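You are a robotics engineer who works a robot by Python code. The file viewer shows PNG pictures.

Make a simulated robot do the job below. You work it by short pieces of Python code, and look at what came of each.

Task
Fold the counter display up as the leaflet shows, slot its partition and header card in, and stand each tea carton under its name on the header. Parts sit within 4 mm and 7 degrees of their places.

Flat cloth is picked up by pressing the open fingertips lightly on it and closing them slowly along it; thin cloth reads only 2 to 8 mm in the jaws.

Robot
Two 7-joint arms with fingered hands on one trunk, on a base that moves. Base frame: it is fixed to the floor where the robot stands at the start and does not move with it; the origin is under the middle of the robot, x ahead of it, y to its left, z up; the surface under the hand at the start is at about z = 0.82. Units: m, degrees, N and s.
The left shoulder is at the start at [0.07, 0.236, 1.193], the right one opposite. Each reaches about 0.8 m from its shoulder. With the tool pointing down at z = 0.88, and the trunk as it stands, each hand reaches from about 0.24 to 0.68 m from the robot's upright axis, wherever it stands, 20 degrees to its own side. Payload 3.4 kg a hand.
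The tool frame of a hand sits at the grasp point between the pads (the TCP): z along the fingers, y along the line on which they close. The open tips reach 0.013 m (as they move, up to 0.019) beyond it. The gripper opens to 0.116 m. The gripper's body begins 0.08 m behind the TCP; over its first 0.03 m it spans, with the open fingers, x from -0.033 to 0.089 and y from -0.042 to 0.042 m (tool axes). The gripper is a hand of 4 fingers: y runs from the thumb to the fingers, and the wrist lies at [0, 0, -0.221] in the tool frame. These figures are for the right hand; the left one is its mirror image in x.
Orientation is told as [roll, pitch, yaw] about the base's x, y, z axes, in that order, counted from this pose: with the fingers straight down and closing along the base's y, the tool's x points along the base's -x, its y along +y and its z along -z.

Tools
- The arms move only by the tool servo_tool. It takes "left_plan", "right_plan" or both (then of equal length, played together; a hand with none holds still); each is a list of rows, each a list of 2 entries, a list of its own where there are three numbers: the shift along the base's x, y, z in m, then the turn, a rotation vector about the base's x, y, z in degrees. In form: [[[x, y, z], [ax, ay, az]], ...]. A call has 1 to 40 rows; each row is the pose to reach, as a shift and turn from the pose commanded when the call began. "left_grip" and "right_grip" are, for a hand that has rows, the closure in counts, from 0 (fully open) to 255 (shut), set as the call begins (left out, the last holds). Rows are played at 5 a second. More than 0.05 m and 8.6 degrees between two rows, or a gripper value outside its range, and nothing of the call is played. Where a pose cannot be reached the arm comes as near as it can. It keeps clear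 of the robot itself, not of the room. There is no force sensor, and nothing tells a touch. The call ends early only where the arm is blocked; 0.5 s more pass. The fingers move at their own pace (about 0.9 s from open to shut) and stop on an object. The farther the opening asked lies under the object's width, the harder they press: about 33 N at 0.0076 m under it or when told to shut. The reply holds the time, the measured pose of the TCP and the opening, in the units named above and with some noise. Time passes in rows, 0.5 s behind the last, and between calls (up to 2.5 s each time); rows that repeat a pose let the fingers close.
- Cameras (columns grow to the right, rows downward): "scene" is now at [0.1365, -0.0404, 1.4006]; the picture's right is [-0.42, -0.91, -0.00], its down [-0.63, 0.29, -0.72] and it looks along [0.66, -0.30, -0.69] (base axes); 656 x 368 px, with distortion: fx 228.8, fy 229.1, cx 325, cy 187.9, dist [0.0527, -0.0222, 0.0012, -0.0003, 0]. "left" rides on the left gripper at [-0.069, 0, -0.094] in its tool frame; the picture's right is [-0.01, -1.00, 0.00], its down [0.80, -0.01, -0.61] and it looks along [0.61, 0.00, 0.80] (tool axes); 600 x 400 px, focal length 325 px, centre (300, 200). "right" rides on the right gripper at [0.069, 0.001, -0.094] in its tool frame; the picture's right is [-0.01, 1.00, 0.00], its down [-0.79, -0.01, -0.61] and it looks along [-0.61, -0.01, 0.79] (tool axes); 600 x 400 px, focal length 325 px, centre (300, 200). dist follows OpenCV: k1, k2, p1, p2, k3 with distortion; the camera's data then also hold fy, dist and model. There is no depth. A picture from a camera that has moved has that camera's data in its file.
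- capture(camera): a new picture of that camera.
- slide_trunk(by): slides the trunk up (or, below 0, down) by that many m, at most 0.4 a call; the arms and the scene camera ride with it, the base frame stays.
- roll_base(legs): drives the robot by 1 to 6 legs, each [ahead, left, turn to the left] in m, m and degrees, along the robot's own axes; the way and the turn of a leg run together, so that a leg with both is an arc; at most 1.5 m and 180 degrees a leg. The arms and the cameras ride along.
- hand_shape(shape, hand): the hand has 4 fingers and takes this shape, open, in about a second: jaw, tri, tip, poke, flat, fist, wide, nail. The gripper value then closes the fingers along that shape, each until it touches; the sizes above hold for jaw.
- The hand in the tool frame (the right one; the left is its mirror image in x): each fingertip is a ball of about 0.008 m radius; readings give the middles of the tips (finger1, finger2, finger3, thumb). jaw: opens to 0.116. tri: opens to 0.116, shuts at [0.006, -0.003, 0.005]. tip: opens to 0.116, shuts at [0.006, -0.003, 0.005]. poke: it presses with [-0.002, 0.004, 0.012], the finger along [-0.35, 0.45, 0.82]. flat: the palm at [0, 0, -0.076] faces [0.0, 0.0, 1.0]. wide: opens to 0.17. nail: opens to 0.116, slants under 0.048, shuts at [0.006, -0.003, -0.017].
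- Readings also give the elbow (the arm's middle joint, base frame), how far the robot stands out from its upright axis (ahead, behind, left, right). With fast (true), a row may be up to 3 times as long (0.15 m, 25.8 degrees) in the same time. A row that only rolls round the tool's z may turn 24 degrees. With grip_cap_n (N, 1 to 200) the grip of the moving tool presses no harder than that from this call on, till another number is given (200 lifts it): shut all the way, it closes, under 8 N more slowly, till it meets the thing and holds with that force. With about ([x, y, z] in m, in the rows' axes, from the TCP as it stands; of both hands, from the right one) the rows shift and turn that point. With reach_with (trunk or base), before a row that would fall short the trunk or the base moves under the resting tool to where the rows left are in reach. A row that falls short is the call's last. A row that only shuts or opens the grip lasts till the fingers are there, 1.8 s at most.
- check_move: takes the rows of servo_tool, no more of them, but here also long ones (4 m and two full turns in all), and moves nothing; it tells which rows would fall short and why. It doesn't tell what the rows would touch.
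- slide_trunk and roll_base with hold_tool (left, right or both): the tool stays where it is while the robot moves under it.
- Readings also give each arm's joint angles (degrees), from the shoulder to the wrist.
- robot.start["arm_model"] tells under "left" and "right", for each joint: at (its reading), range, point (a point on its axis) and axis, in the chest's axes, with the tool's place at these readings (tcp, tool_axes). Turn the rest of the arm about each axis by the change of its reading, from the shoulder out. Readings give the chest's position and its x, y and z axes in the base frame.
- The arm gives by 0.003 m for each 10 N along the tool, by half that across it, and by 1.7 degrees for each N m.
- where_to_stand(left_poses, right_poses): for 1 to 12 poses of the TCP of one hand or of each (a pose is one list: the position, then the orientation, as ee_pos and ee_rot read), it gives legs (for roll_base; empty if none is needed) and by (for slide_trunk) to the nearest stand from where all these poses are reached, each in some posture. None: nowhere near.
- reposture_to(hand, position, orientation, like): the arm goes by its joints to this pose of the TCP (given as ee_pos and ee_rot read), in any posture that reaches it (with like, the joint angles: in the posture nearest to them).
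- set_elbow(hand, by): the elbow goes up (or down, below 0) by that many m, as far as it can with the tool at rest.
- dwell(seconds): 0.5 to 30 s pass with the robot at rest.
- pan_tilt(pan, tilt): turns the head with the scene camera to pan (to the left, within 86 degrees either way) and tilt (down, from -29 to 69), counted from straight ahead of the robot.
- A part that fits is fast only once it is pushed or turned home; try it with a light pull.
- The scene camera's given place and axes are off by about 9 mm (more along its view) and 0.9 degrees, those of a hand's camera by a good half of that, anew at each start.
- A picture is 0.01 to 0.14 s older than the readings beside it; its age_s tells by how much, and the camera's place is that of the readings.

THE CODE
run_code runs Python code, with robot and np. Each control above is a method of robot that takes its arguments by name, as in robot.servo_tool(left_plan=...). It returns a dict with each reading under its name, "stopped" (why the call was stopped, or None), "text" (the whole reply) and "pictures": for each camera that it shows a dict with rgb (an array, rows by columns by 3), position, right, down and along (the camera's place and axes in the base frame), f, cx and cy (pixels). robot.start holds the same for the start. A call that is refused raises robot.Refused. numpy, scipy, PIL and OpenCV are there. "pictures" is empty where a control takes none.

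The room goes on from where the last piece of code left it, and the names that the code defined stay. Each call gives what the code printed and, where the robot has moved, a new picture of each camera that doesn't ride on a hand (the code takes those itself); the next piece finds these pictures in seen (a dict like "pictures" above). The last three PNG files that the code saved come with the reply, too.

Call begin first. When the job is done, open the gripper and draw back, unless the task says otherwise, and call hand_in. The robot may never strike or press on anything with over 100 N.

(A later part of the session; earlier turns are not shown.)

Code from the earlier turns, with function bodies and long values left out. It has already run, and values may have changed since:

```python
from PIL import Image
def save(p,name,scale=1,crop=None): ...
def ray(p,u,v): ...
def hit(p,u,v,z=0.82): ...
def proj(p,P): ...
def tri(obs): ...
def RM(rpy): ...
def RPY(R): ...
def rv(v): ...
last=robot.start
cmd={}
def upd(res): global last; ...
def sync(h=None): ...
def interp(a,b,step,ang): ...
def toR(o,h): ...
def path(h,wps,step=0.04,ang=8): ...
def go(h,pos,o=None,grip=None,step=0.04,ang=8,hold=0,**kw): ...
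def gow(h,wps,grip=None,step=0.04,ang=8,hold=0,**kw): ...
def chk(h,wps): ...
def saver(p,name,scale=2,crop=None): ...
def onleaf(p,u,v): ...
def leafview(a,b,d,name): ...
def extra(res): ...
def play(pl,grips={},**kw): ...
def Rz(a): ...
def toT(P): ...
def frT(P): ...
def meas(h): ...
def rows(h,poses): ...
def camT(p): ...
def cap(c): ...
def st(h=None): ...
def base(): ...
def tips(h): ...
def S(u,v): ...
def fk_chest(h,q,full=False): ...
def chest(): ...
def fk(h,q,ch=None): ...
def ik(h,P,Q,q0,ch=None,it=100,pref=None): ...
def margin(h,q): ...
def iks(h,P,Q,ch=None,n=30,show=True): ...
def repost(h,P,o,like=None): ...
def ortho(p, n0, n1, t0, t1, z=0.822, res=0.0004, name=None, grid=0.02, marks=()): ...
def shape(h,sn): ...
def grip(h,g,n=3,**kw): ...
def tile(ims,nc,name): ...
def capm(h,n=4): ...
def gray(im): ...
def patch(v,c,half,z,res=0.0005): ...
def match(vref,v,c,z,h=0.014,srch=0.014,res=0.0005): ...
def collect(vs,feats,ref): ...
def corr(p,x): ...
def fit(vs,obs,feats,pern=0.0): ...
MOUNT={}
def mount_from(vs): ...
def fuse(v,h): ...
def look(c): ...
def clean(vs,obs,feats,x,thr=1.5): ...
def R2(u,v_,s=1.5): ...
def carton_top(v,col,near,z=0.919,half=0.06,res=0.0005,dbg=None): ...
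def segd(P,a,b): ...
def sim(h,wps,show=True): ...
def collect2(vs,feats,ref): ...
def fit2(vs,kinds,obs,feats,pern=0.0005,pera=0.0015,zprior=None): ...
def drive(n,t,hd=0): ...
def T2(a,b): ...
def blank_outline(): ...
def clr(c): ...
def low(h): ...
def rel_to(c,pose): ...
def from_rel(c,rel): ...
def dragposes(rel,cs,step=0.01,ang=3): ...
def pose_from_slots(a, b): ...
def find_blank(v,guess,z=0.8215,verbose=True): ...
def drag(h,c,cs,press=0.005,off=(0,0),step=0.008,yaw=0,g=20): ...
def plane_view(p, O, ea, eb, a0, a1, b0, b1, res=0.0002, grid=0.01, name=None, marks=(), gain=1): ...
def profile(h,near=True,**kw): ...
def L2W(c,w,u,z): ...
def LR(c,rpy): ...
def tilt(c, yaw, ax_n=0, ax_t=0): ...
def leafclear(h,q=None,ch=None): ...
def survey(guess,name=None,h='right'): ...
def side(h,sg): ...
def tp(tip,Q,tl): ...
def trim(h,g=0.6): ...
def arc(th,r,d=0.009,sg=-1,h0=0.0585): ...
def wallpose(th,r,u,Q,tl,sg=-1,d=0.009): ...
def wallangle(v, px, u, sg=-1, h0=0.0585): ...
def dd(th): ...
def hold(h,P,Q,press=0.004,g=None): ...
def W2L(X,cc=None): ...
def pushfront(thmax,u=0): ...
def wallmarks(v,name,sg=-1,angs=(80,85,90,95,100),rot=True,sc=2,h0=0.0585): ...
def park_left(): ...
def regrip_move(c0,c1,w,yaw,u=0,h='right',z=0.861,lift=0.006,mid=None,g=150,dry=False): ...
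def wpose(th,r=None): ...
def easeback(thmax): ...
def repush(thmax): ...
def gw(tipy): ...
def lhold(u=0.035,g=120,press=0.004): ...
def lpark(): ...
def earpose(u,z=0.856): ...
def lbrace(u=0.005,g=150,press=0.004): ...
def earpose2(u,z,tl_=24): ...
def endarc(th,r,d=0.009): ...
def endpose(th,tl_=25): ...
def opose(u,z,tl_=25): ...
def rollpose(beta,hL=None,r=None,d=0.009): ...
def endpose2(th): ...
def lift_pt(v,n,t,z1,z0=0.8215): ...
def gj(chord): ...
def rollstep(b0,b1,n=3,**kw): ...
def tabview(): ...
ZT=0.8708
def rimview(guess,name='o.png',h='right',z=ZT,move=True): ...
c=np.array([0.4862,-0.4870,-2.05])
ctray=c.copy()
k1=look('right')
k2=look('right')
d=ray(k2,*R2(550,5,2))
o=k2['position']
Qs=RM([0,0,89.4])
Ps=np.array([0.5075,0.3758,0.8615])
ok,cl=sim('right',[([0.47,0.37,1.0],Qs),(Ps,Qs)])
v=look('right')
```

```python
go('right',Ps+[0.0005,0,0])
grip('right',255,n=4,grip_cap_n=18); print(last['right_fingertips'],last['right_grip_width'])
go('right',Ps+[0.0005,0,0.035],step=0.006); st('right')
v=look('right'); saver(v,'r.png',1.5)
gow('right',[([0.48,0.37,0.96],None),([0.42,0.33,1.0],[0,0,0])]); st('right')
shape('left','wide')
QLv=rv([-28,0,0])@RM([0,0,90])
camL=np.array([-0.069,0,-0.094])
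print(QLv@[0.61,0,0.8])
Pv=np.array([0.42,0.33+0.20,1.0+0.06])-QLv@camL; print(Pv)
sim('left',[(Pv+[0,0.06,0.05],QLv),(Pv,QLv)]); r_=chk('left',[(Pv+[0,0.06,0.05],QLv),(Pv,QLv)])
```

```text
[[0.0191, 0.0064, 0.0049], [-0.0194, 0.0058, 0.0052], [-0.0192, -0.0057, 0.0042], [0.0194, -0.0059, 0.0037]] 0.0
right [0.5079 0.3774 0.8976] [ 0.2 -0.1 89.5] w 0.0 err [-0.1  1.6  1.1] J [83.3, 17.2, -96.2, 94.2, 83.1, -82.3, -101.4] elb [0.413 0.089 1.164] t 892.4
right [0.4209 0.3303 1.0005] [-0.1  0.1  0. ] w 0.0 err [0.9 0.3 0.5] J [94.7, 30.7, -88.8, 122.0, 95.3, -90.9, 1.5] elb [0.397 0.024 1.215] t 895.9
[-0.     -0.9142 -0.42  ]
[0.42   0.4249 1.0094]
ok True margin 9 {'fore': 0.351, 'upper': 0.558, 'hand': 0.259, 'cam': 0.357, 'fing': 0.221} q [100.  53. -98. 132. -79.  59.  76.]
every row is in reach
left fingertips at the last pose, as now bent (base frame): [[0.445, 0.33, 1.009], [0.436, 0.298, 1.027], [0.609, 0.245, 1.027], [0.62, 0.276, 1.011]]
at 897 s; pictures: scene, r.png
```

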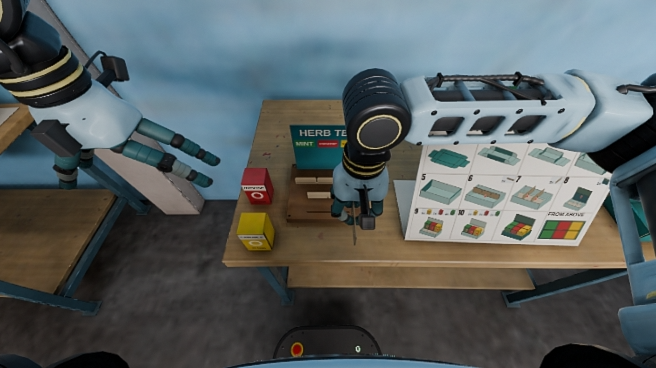

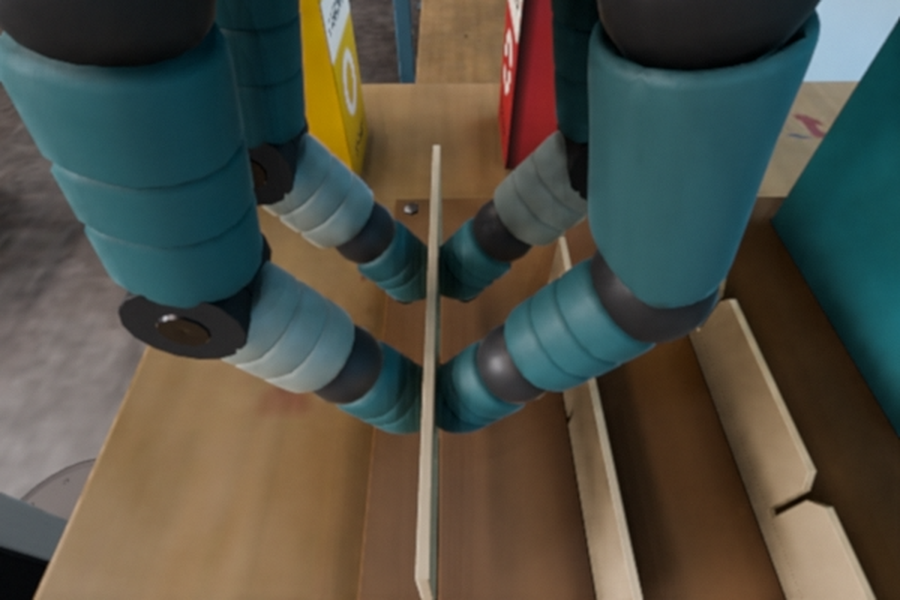

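```python
Pv=Pv+[0,0.02,0]
gow('left',[(Pv+[0,0.08,0.05],QLv),(Pv,QLv)]); st()
l=look('left'); save(l,'l.png',1.5)
def inhand(v,h,name,a=(-0.07,0.07),b=(-0.05,0.02),y=0.0,res=0.00012):
    P,Q=meas(h); P=0.5*(P+cmd[h][0])
    plane_view(v,P+Q[:,1]*y,Q[:,0],-Q[:,2],a[0],a[1],b[0],b[1],res=res,name=name,marks=[(0.019,-0.0045,0.008),(-0.019,-0.0045,0.008)])
inhand(l,'right','o.png',y=0.001)
```

```text
left [0.4214 0.4429 1.0085] [ 0.1 27.9 89.7] w 0.1695 err [ 1.4 -2.1 -0.9] J [98.3, 58.4, -95.8, 133.6, -77.8, 61.2, 72.2] elb [0.314 0.831 1.213] t 900.5
right [0.4196 0.3302 1.0029] [-0.1  0.2  0.1] w 0.0 err [-0.4  0.2  2.9] J [94.8, 30.7, -88.6, 122.0, 95.6, -91.1, 1.4] elb [0.397 0.024 1.215] t 900.5
at 900 s; pictures: scene, l.png, o.png
```

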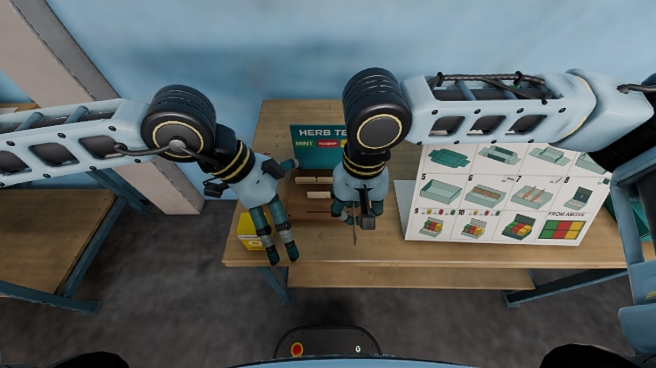

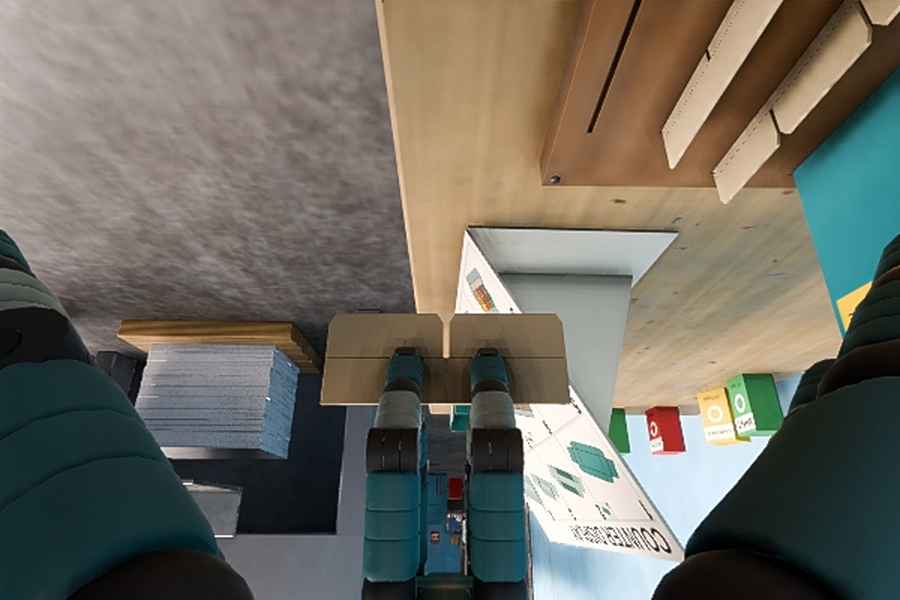

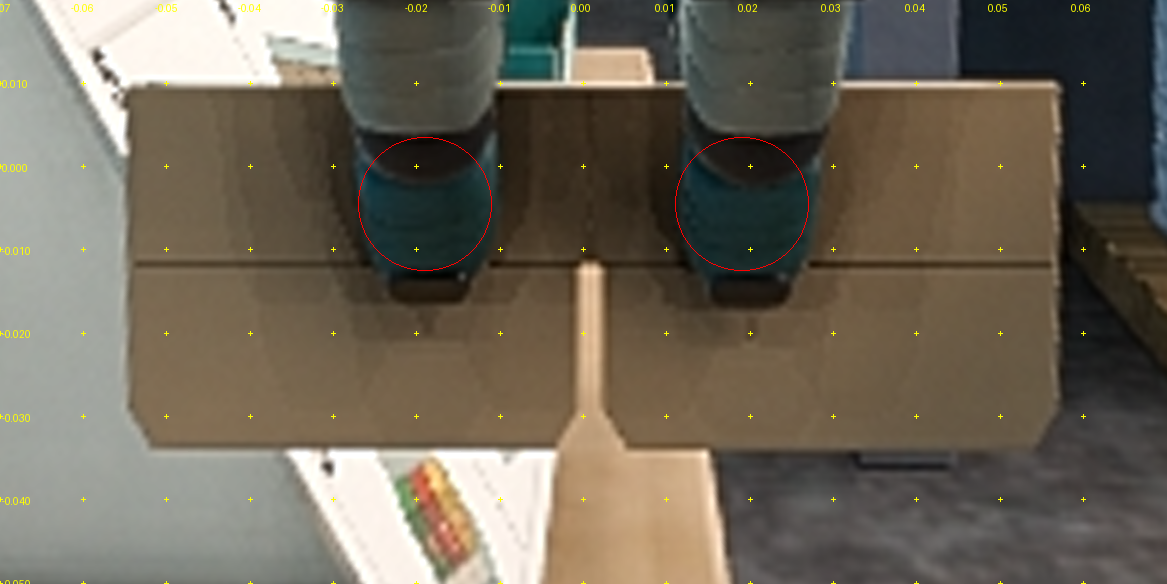

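```python
go('right',[0.40,0.14,1.14],[0,0,0])
go('left',[0.47,0.46,1.04],[0,0,89.4]); shape('left','jaw'); grip('left',222); print(last['left_grip_width'])
Ql=Rz(-0.6)@rv([0,-6,0])@RM([0,0,90]); tipl=np.array([0.6030,0.4325,0.8565]); Pl=tipl-Ql@[0,0,0.0045]
up=-Ql[:,2]
ok,cl=sim('left',[(Pl+up*0.16,Ql),(Pl,Ql)]); assert ok
go('left',Pl+up*0.08+[-0.03,0,0],Ql); trim('left'); go('left',Pl+up*0.05,step=0.015); trim('left'); go('left',Pl+up*0.027,step=0.012); trim('left',0.4); st('left')
l=look('left'); save(l,'l.png',1.5)
s=look('scene'); save(s,'a.png',5,(220,90,400,240))
```

```text
0.014
ok True margin 29 {'fore': 0.206, 'upper': 0.47, 'hand': 0.206, 'cam': 0.306, 'fing': 0.221} q [  88.   17. -109.   78.  -93.   68.   62.]
left [0.5989 0.4319 0.8881] [-5.8 -0.4 89.6] w 0.0136 err [-0.5 -0.4  0.2] J [90.5, 19.2, -106.6, 82.2, -92.9, 71.4, 63.7] elb [0.417 0.675 1.193] t 911.2
at 911 s; pictures: scene, l.png, a.png
```

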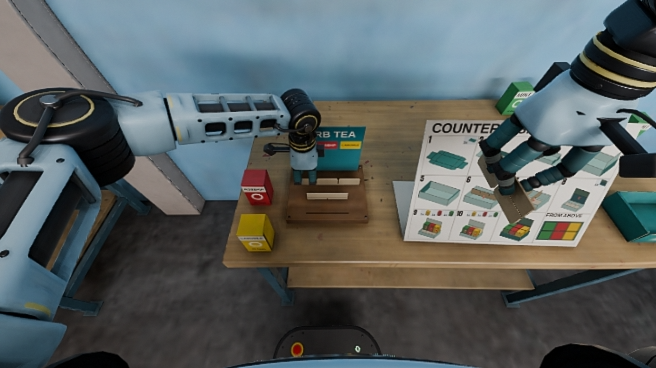

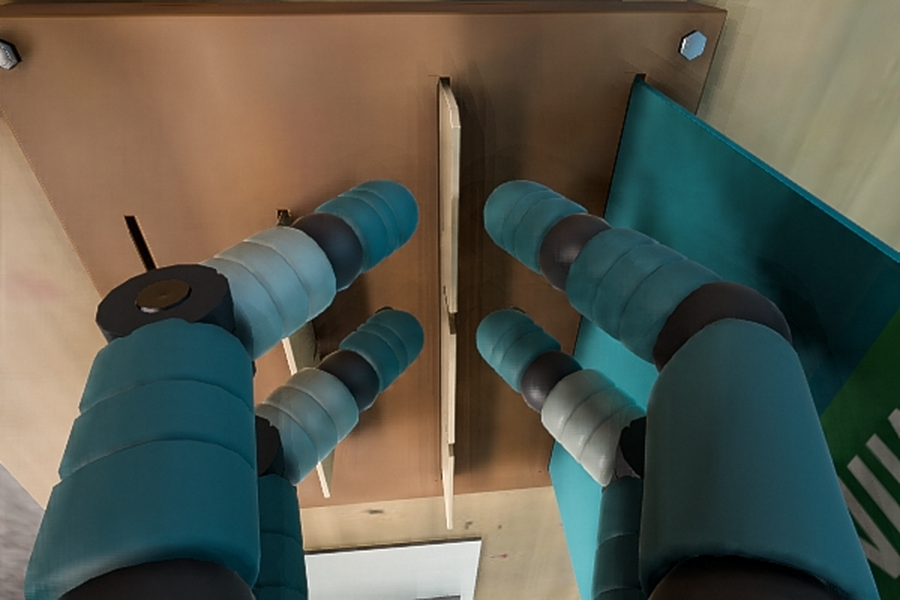

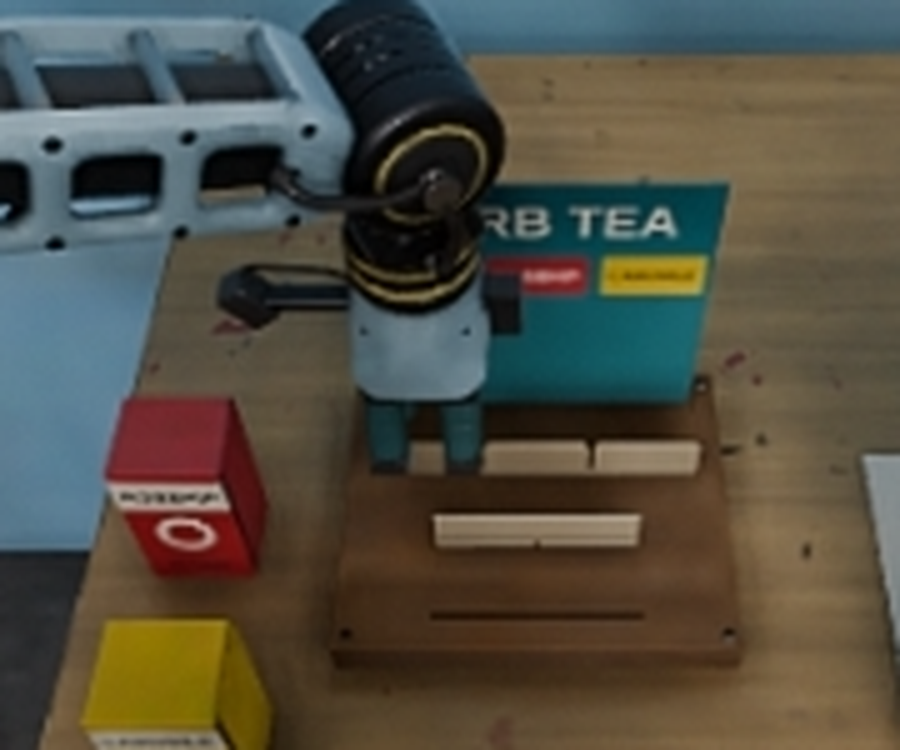

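```python
go('left',Pl+[-0.0005,0,0],step=0.008); go('left',Pl+[-0.002,0,0])
grip('left',255,n=4,grip_cap_n=22); print(last['left_fingertips']); st('left')
go('left',Pl+[-0.003,0,0.028],step=0.005)
l=look('left'); save(l,'l.png',1.5)
gow('left',[(Pl+[-0.015,0,0.06],None,0.015),([0.50,0.44,0.98],None,0.03),([0.42,0.50,1.10],[0,0,90],0.03)]); st('left')
l=look('left'); save(l,'l2.png',1.5)
s=look('scene'); save(s,'a.png',3,(100,40,450,280))
```

```text
[[-0.0185, 0.0058, 0.0041], [0.0188, 0.0052, 0.0038], [0.0195, -0.0065, 0.0035], [-0.0188, -0.0051, 0.0037]]
left [0.6013 0.4325 0.8604] [-5.8 -0.4 89.4] w 0.0004 err [ 0.8  0.  -0.6] J [87.7, 18.3, -107.9, 80.2, -94.9, 68.7, 63.4] elb [0.413 0.673 1.182] t 915.5
left [0.4196 0.5005 1.1001] [-0.1  0.3 89.7] w 0.0004 err [-0.4  0.5  0.1] J [114.6, 47.2, -90.5, 125.8, -66.4, 93.9, 79.0] elb [0.334 0.791 1.29 ] t 920.4
at 920 s; pictures: scene, l.png, l2.png, a.png
```

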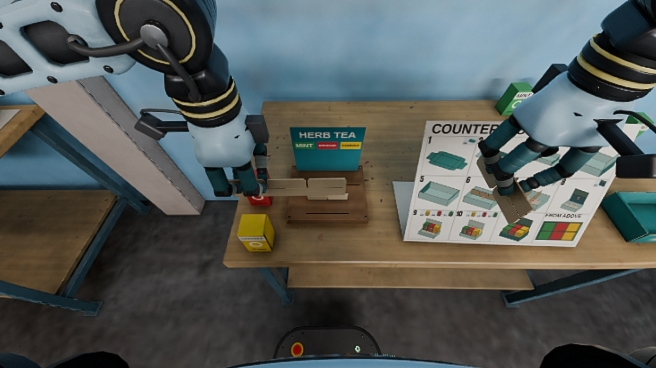

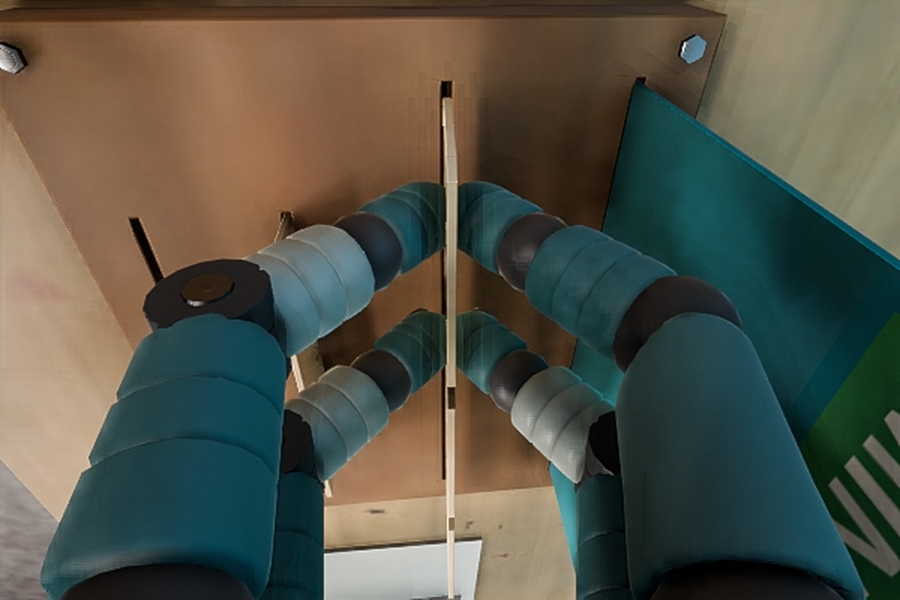

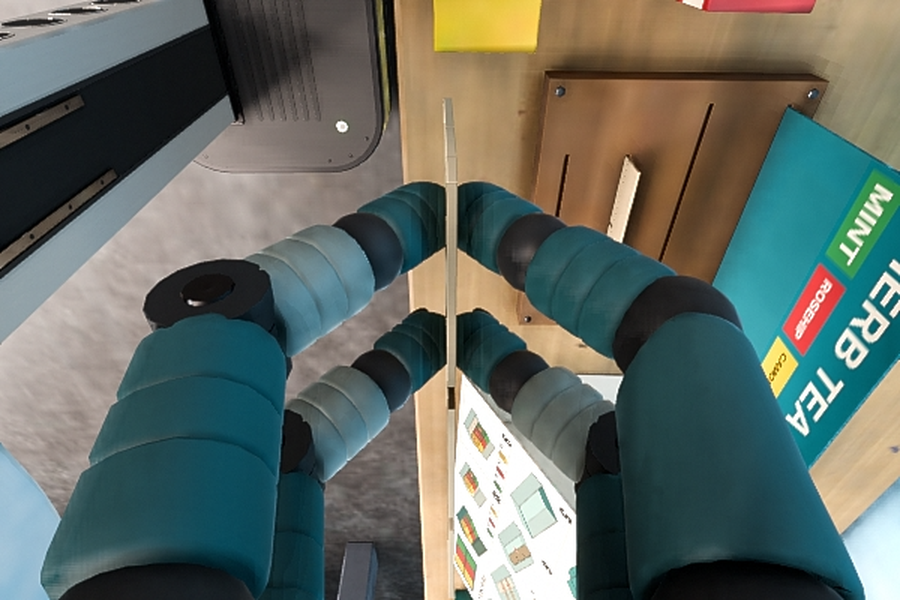

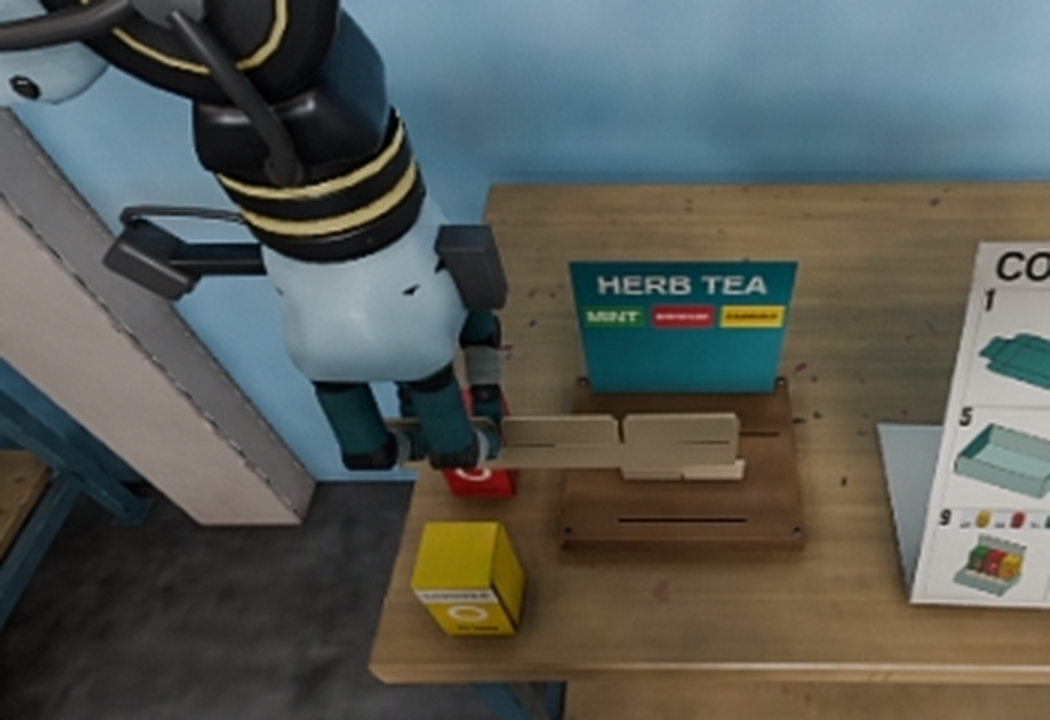

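```python
P,Q=meas('left')
def toolray(v,u_,v_):
    P,Q=v['raw']['tcp']; t,C=MOUNT['left' if v is not None and np.dot(Q.T@(v['position']-P),[1,0,0])<0 else 'right']
    return Q.T@(v['position']-P),Q.T@ray(v,u_,v_)
for zt in (-0.006,-0.008):
    out=[]
    for uv in ((452,183),(451,387),(451,408),(451,517),(451,530)):
        o,d=toolray(l,uv[0]/1.5,uv[1]/1.5); out.append((o+d*(zt-o[2])/d[2])[:2])
    print(zt,np.round(out,4).tolist())
o,d=toolray(l,448/1.5,98/1.5); print(o+d*(-0.036-o[0])/d[0])
drive(0.06,-0.50); st()
s=look('scene'); ortho(s,0.38,0.62,-0.64,-0.34,z=ZT,res=0.0004,name='o.png',marks=[L2W(ctray,a,b,0) for a in (-0.062,0.062) for b in (-0.098,0.098)])
```

```text
-0.006 [[-0.0315, -0.0002], [0.0253, -0.0002], [0.0337, -0.0002], [0.091, -0.0004], [0.0999, -0.0004]]
-0.008 [[-0.0324, -0.0002], [0.0231, -0.0002], [0.0313, -0.0002], [0.0873, -0.0004], [0.096, -0.0004]]
[-0.036   0.0008  0.0339]
base (array([ 0.0611, -0.5189]), 0.6999999999999993, 1.2021)
left [ 0.4032 -0.3923  1.0998] [-0.2  0.3 90.1] w 0.0004 err [0. 0. 0.] J [114.6, 47.1, -90.5, 125.8, -66.3, 94.0, 79.0] elb [ 0.315 -0.1    1.288] t 925.5
right [ 0.3838 -0.753   1.1405] [-0.1  0.2  0.5] w 0.0 err [0. 0. 0.] J [104.5, 69.4, -70.4, 130.3, 116.8, -111.1, -23.1] elb [ 0.252 -0.998  1.245] t 925.5
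at 926 s; pictures: scene, o.png
```

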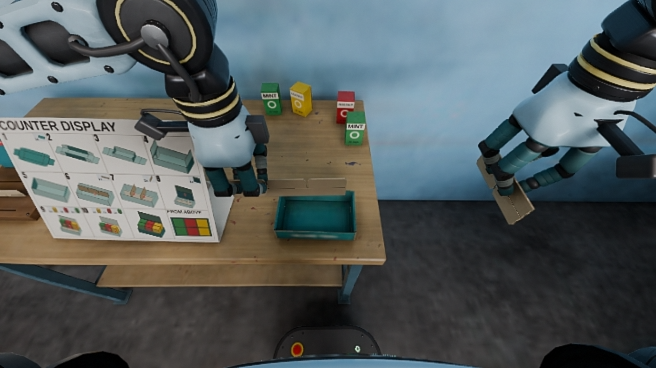

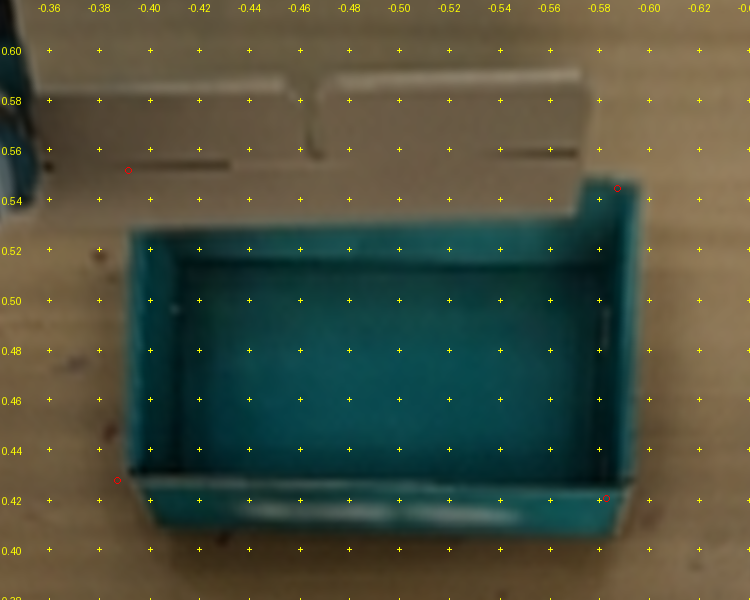

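```python
c=ctray.copy()
XS=0.058
def longpose(z,dyaw=0,w=0,u=0):
    Q=tilt(c,90+dyaw); return (L2W(c,w,u,z)-Q@np.array([XS,0,0]),Q)
ok,cl=sim('left',[longpose(1.02),longpose(0.856)]); assert ok
gow('left',[longpose(1.04)]); trim('left'); gow('left',[longpose(0.97)]); trim('left'); gow('left',[longpose(0.93)+(0.02,)]); trim('left',0.4); st('left')
l=rimview(c,'o.png',h='left',move=False); save(l,'l.png',1.5)
```

```text
ok True margin 22 {'fore': 0.093, 'upper': 0.154, 'hand': 0.136, 'cam': 0.086, 'fing': 0.135} q [  89.   30. -111.  102.  -96.   70.   71.]
left [ 0.4885 -0.4302  0.9299] [ 0.1 -0.2 88.2] w 0.0004 err [ 0.1 -0.7 -0.1] J [96.4, 33.0, -105.6, 107.5, -88.6, 77.0, 71.2] elb [ 0.369 -0.157  1.221] t 929.3
at 929 s; pictures: scene, o.png, l.png
```

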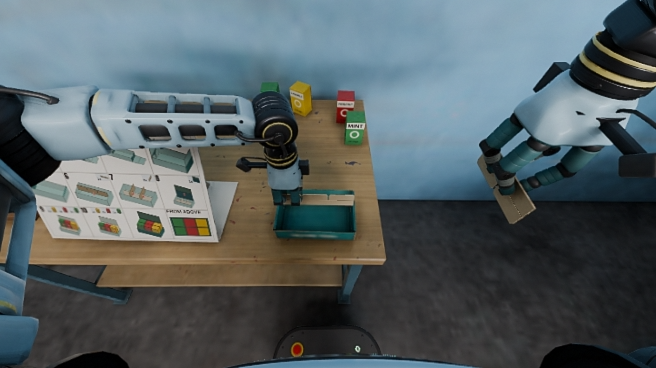

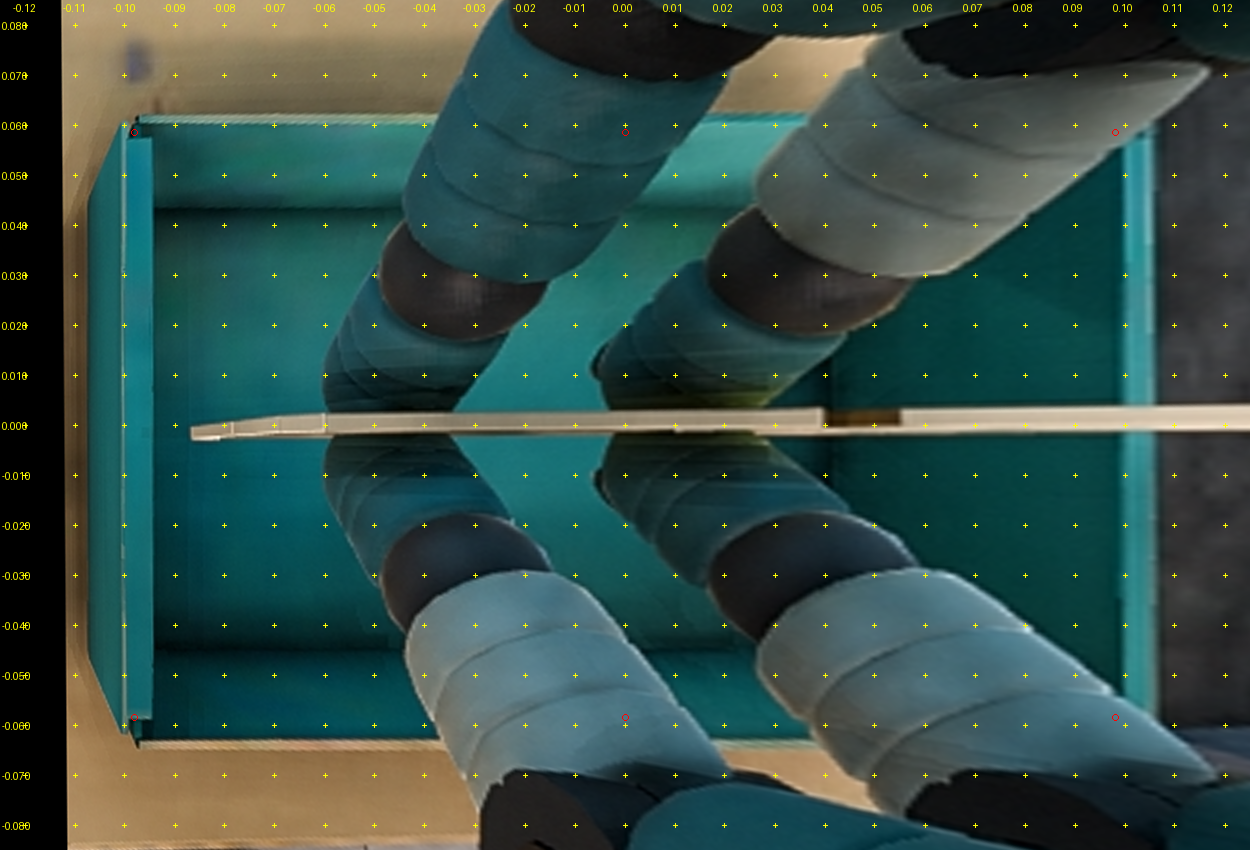

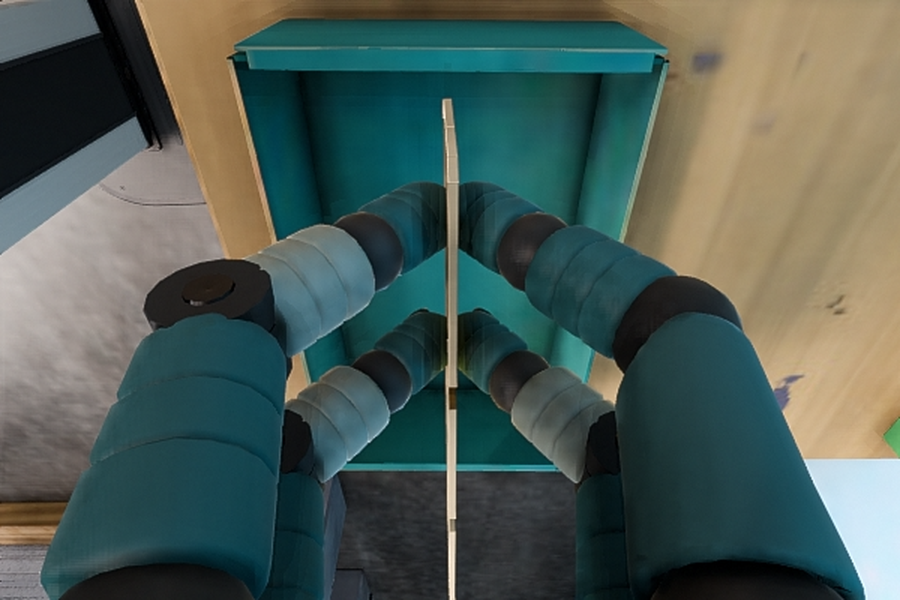

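```python
c=np.r_[L2W(c,-0.001,-0.001,0)[:2],c[2]]
gow('left',[longpose(0.92,12),longpose(0.893,12)+(0.007,)]); trim('left',0.3)
play({'left':[longpose(0.893,a) for a in (9,6,4,2,0)]})
for z in (0.880,0.868,0.861,0.857,0.855):
    gow('left',[longpose(z)+(0.004,)]); print(z,np.round((meas('left')[0]-cmd['left'][0])*1000,1),np.round(RPY(meas('left')[1]),1))
l=look('left'); save(l,'l.png',1.5)
s=look('scene'); save(s,'a.png',6,(240,150,400,260))
```

```text
0.88 [ 1.8 -0.1  0.7] [-0.1  0.1 88.2]
0.868 [0.6 0.1 0.4] [-0.1  0.1 88.2]
0.861 [-0.4 -0.4  0.2] [-0.1  0.1 88.2]
0.857 [ 1.8 -1.1 -0.3] [-0.1  0.1 88.2]
0.855 [ 0.7 -0.4  0.2] [-0.1  0.1 88.2]
at 937 s; pictures: scene, l.png, a.png
```

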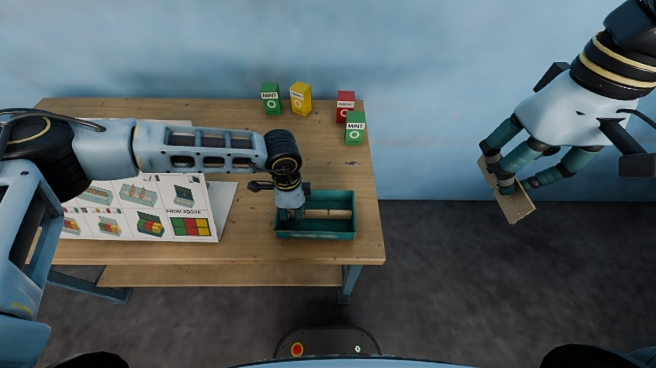

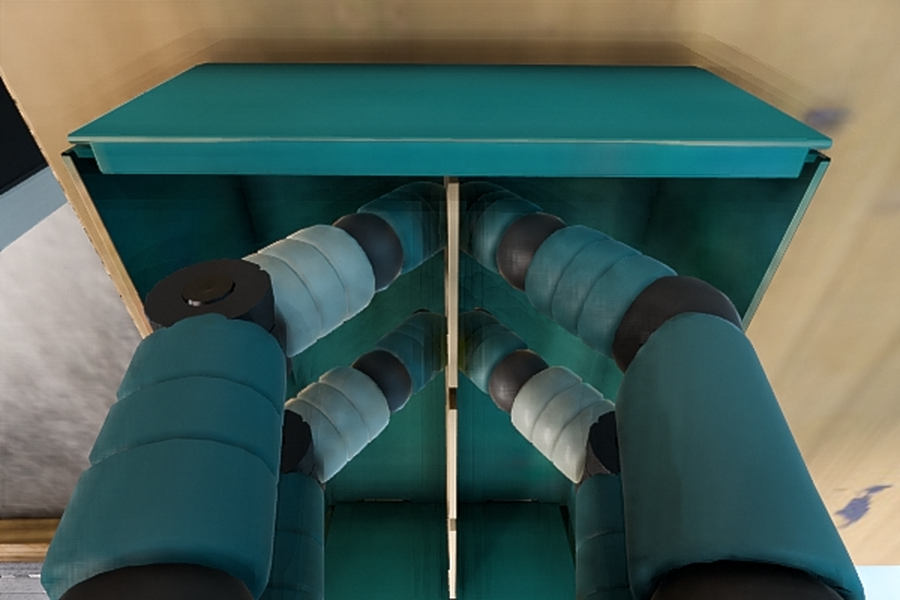

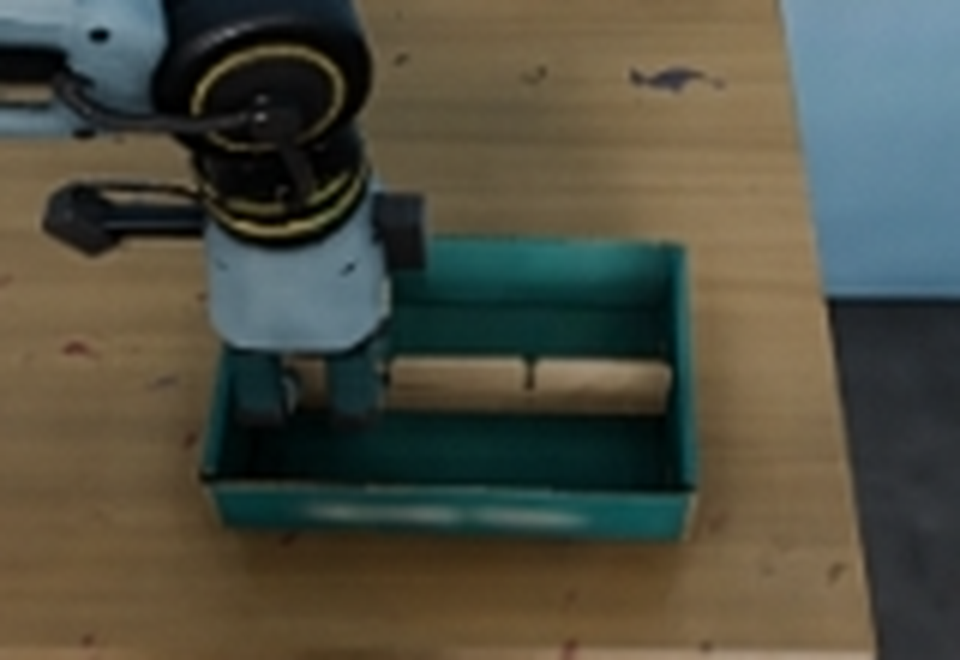

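```python
grip('left',241,n=2); print(last['left_grip_width'])
l0_=look('left')
Qt=tilt(c,90,-14,0)
go('left',L2W(c,0,0.055,0.8505)-Qt@[0,0,0.0045],Qt,ang=4); trim('left',0.4); go('left',L2W(c,0,0.055,0.8505)-Qt@[0,0,0.0045],Qt)
grip('left',255,n=3,grip_cap_n=12); st('left'); print([np.round(W2L(t),4) for t in tips('left')])
l=look('left'); tile([Image.fromarray(l0_['rgb']),Image.fromarray(l['rgb'])],2,'t1.png')
def crosspose(z,u=-0.0315,w=0.0,dyaw=0): 
    Q=tilt(c,dyaw); return (L2W(c,w,u,z)-Q@np.array([0.0006,0,0]),Q)
wp=[([0.45,-0.62,1.05],[0,0,0]),crosspose(0.96,-0.05),crosspose(0.92),crosspose(0.857)]
sim('right',wp); r_=chk('right',wp)
```

```text
0.0062
left [ 0.4869 -0.4315  0.855 ] [ 0.1 14.1 88. ] w 0.0 err [-0.2  0.4  0.1] J [86.5, 40.1, -109.1, 106.4, -92.3, 57.7, 62.6] elb [ 0.354 -0.126  1.178] t 941.3
[array([-0.0072,  0.074 ,  0.8469]), array([-0.006 ,  0.0377,  0.8555]), array([0.0071, 0.0369, 0.8559]), array([0.0054, 0.0729, 0.8464])]
ok True margin 7 {'fore': 0.234, 'upper': 0.532, 'hand': 0.226, 'cam': 0.259, 'fing': 0.172} q [ 79.  17. -99.  93.  79. -78.  -9.]
every row is in reach
right fingertips at the last pose, as now bent (base frame): [[0.296, -0.627, 0.853], [0.332, -0.639, 0.853], [0.328, -0.65, 0.853], [0.292, -0.638, 0.853]]
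at 941 s; pictures: scene, t1.png
```

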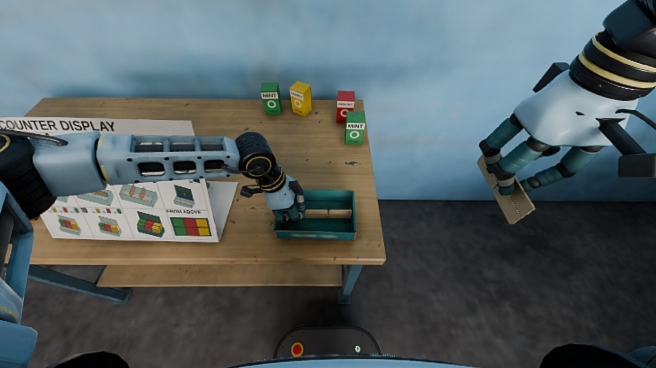

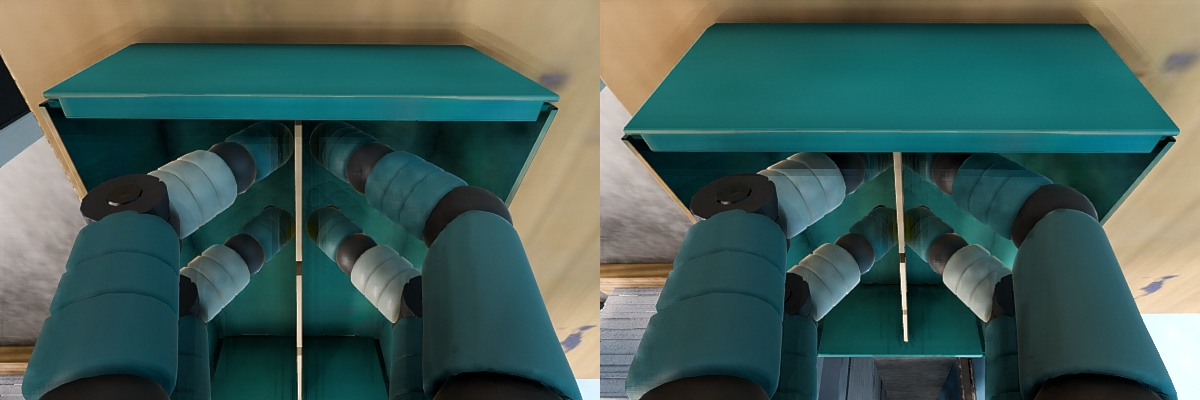

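```python
Qt=tilt(np.r_[c[:2],c[2]-1.1],90,-14,0)
go('left',L2W(c,0.0003,0.055,0.8505)-Qt@[0,0,0.0045],Qt)
gow('right',wp[:2]); trim('right'); gow('right',[crosspose(0.93)+(0.02,)]); trim('right'); gow('right',[crosspose(0.912)+(0.008,)]); trim('right',0.3); gow('right',[crosspose(0.910)]); st()
l=look('left'); v=look('right')
Image.fromarray(l['rgb']).crop((200,200,400,400)).resize((900,900),Image.LANCZOS).save('l.png')
saver(v,'r.png',2)
```

```text
left [ 0.4882 -0.4314  0.8545] [ 0.1 13.9 87. ] w 0.0 err [ 0.7  0.5 -0.4] J [86.8, 40.1, -108.8, 106.5, -91.8, 58.2, 61.6] elb [ 0.352 -0.126  1.174] t 947.5
right [ 0.4843 -0.5183  0.9108] [ 0.2 -0.2 -1.9] w 0.0 err [-0.3  1.1  0.8] J [83.3, 18.5, -93.8, 97.5, 82.6, -84.8, -7.9] elb [ 0.404 -0.813  1.163] t 947.5
at 948 s; pictures: scene, l.png, r.png
```

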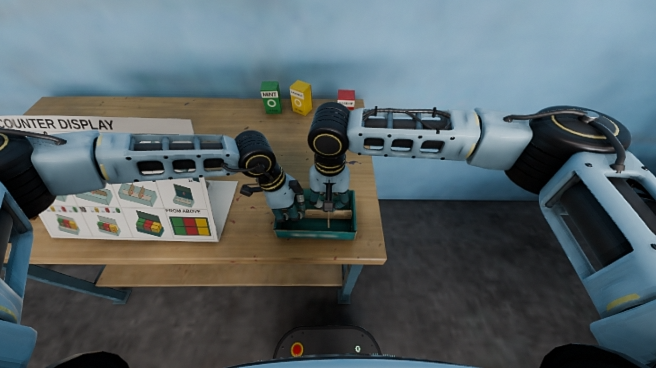

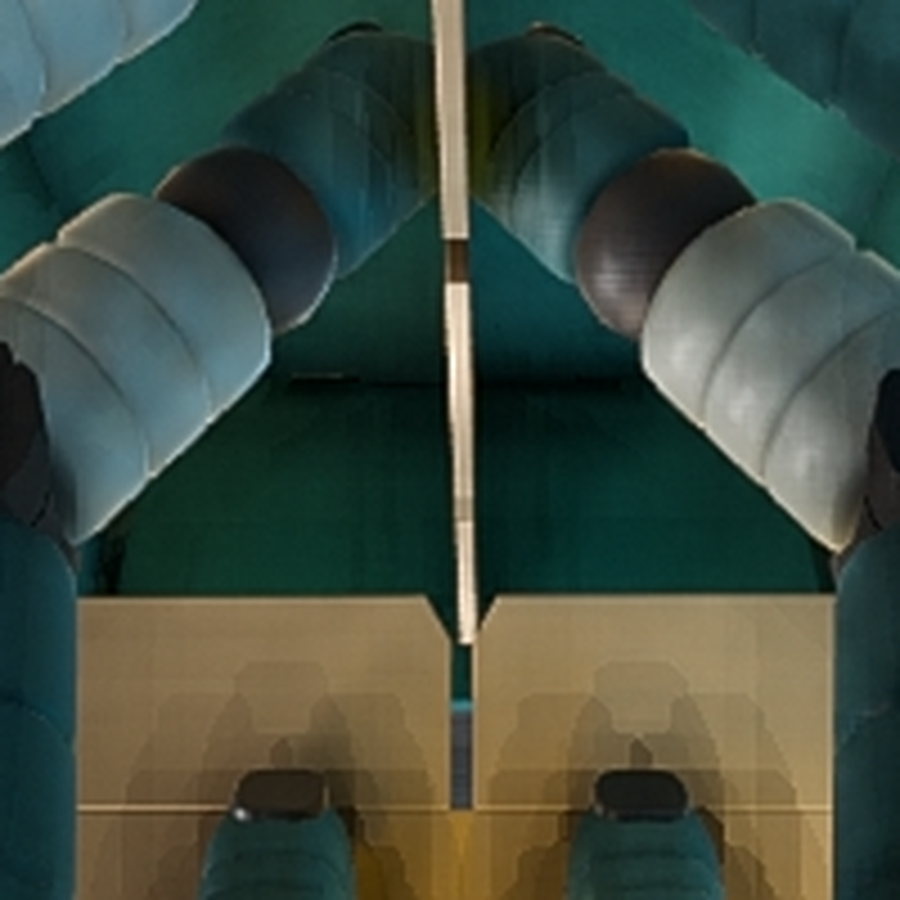

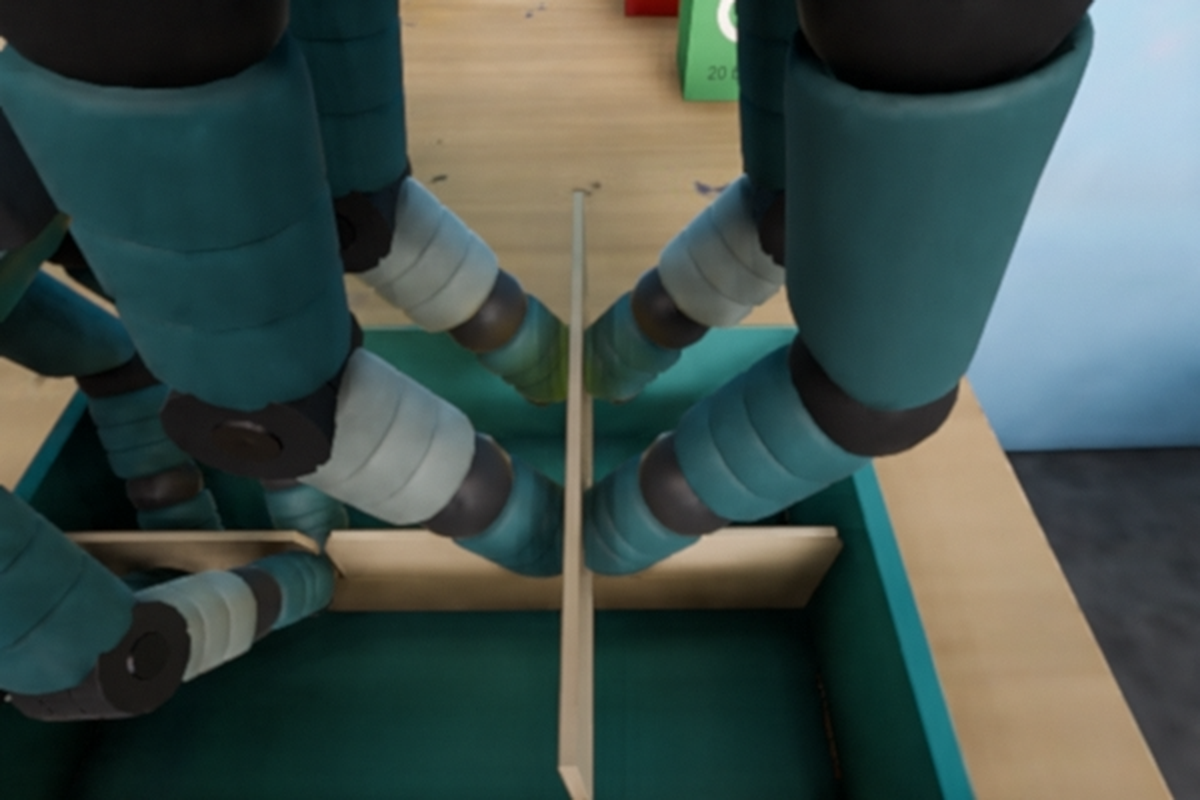

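```python
def hitplane(v,px,O,nrm):
    d=ray(v,*px);o=v['position'];return o+d*((np.array(O)-o)@nrm)/(d@nrm)
nw=Rz(c[2])[:,0]
for uv in ((322,548),(840,543),(805,607),(330,610),(345,531)): print(uv,np.round(W2L(hitplane(v,R2(*uv,2),L2W(c,0,0,0.85),nw)),4))
print('bottom',np.round(W2L(hit(v,*R2(588,600,2),0.876)),4))
UX=-0.030
ims=[]
def both():
    l=look('left'); v=look('right')
    return [Image.fromarray(l['rgb']).crop((230,250,370,400)).resize((420,450),Image.LANCZOS),Image.fromarray(v['rgb']).rotate(180).crop((220,180,360,330)).resize((420,450),Image.LANCZOS)]
gow('right',[crosspose(0.908,UX)])
for z in (0.899,0.891,0.884):
    gow('right',[crosspose(z,UX)+(0.003,)]); print(z,np.round((meas('right')[0]-cmd['right'][0])*1000,1),np.round(RPY(meas('right')[1]),1)); ims+=both()
tile(ims[0::2]+ims[1::2],3,'t1.png')
```

```text
(322, 548) [-0.      0.0317  0.8624]
(840, 543) [-0.     -0.0907  0.8638]
(805, 607) [ 0.     -0.0925  0.8228]
(330, 610) [0.     0.0431 0.822 ]
(345, 531) [-0.      0.0235  0.8711]
bottom [-0.0182 -0.0318  0.876 ]
0.899 [-0.4  1.3  0.3] [ 0.2 -0.2 -1.9]
0.891 [-1.2  2.   1.3] [ 0.1 -0.2 -1.9]
0.884 [0.3 1.2 1.5] [ 0.2 -0.2 -1.9]
at 951 s; pictures: scene, t1.png
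```

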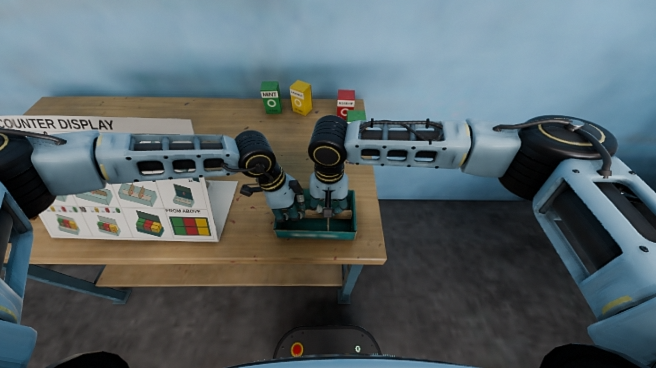

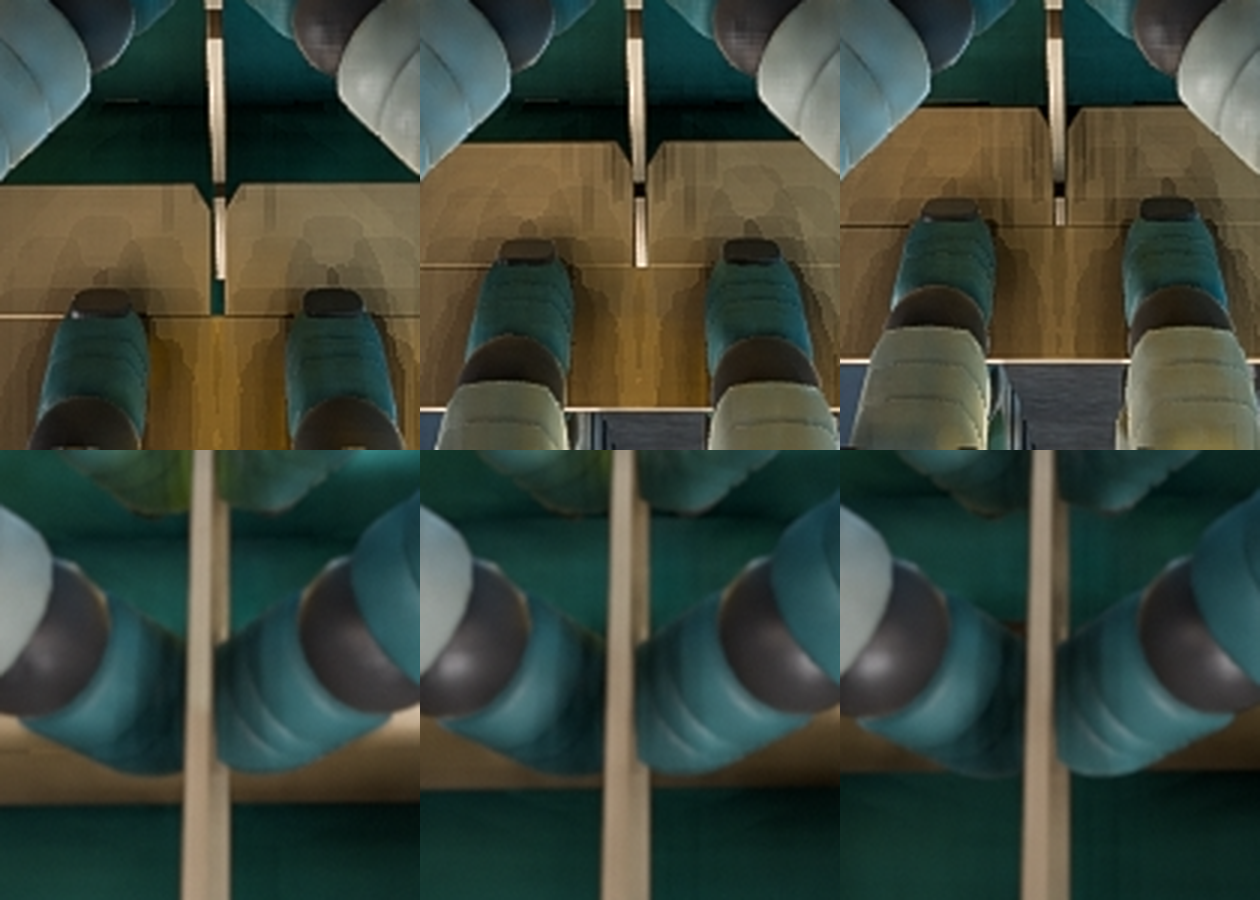

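```python
ims=[]
for z,u in ((0.876,-0.0305),(0.868,-0.031),(0.861,-0.0315),(0.857,-0.0318),(0.854,-0.032)):
    gow('right',[crosspose(z,u)+(0.003,)]); print(z,np.round((meas('right')[0]-cmd['right'][0])*1000,1),np.round(RPY(meas('right')[1]),1)); 
    if z in (0.876,0.861,0.854): ims+=both()
tile(ims[0::2]+ims[1::2],3,'t1.png')
```

```text
0.876 [0.7 0.1 0.1] [ 0.1 -0.2 -1.9]
0.868 [0.6 0.6 0.8] [ 0.2 -0.2 -1.9]
0.861 [ 0.9  0.3 -0.7] [ 0.2 -0.2 -1.9]
0.857 [ 0.5  0.5 -0.5] [ 0.2 -0.2 -1.9]
0.854 [-0.1  0.9  1.6] [ 0.2 -0.2 -1.9]
at 956 s; pictures: scene, t1.png
```

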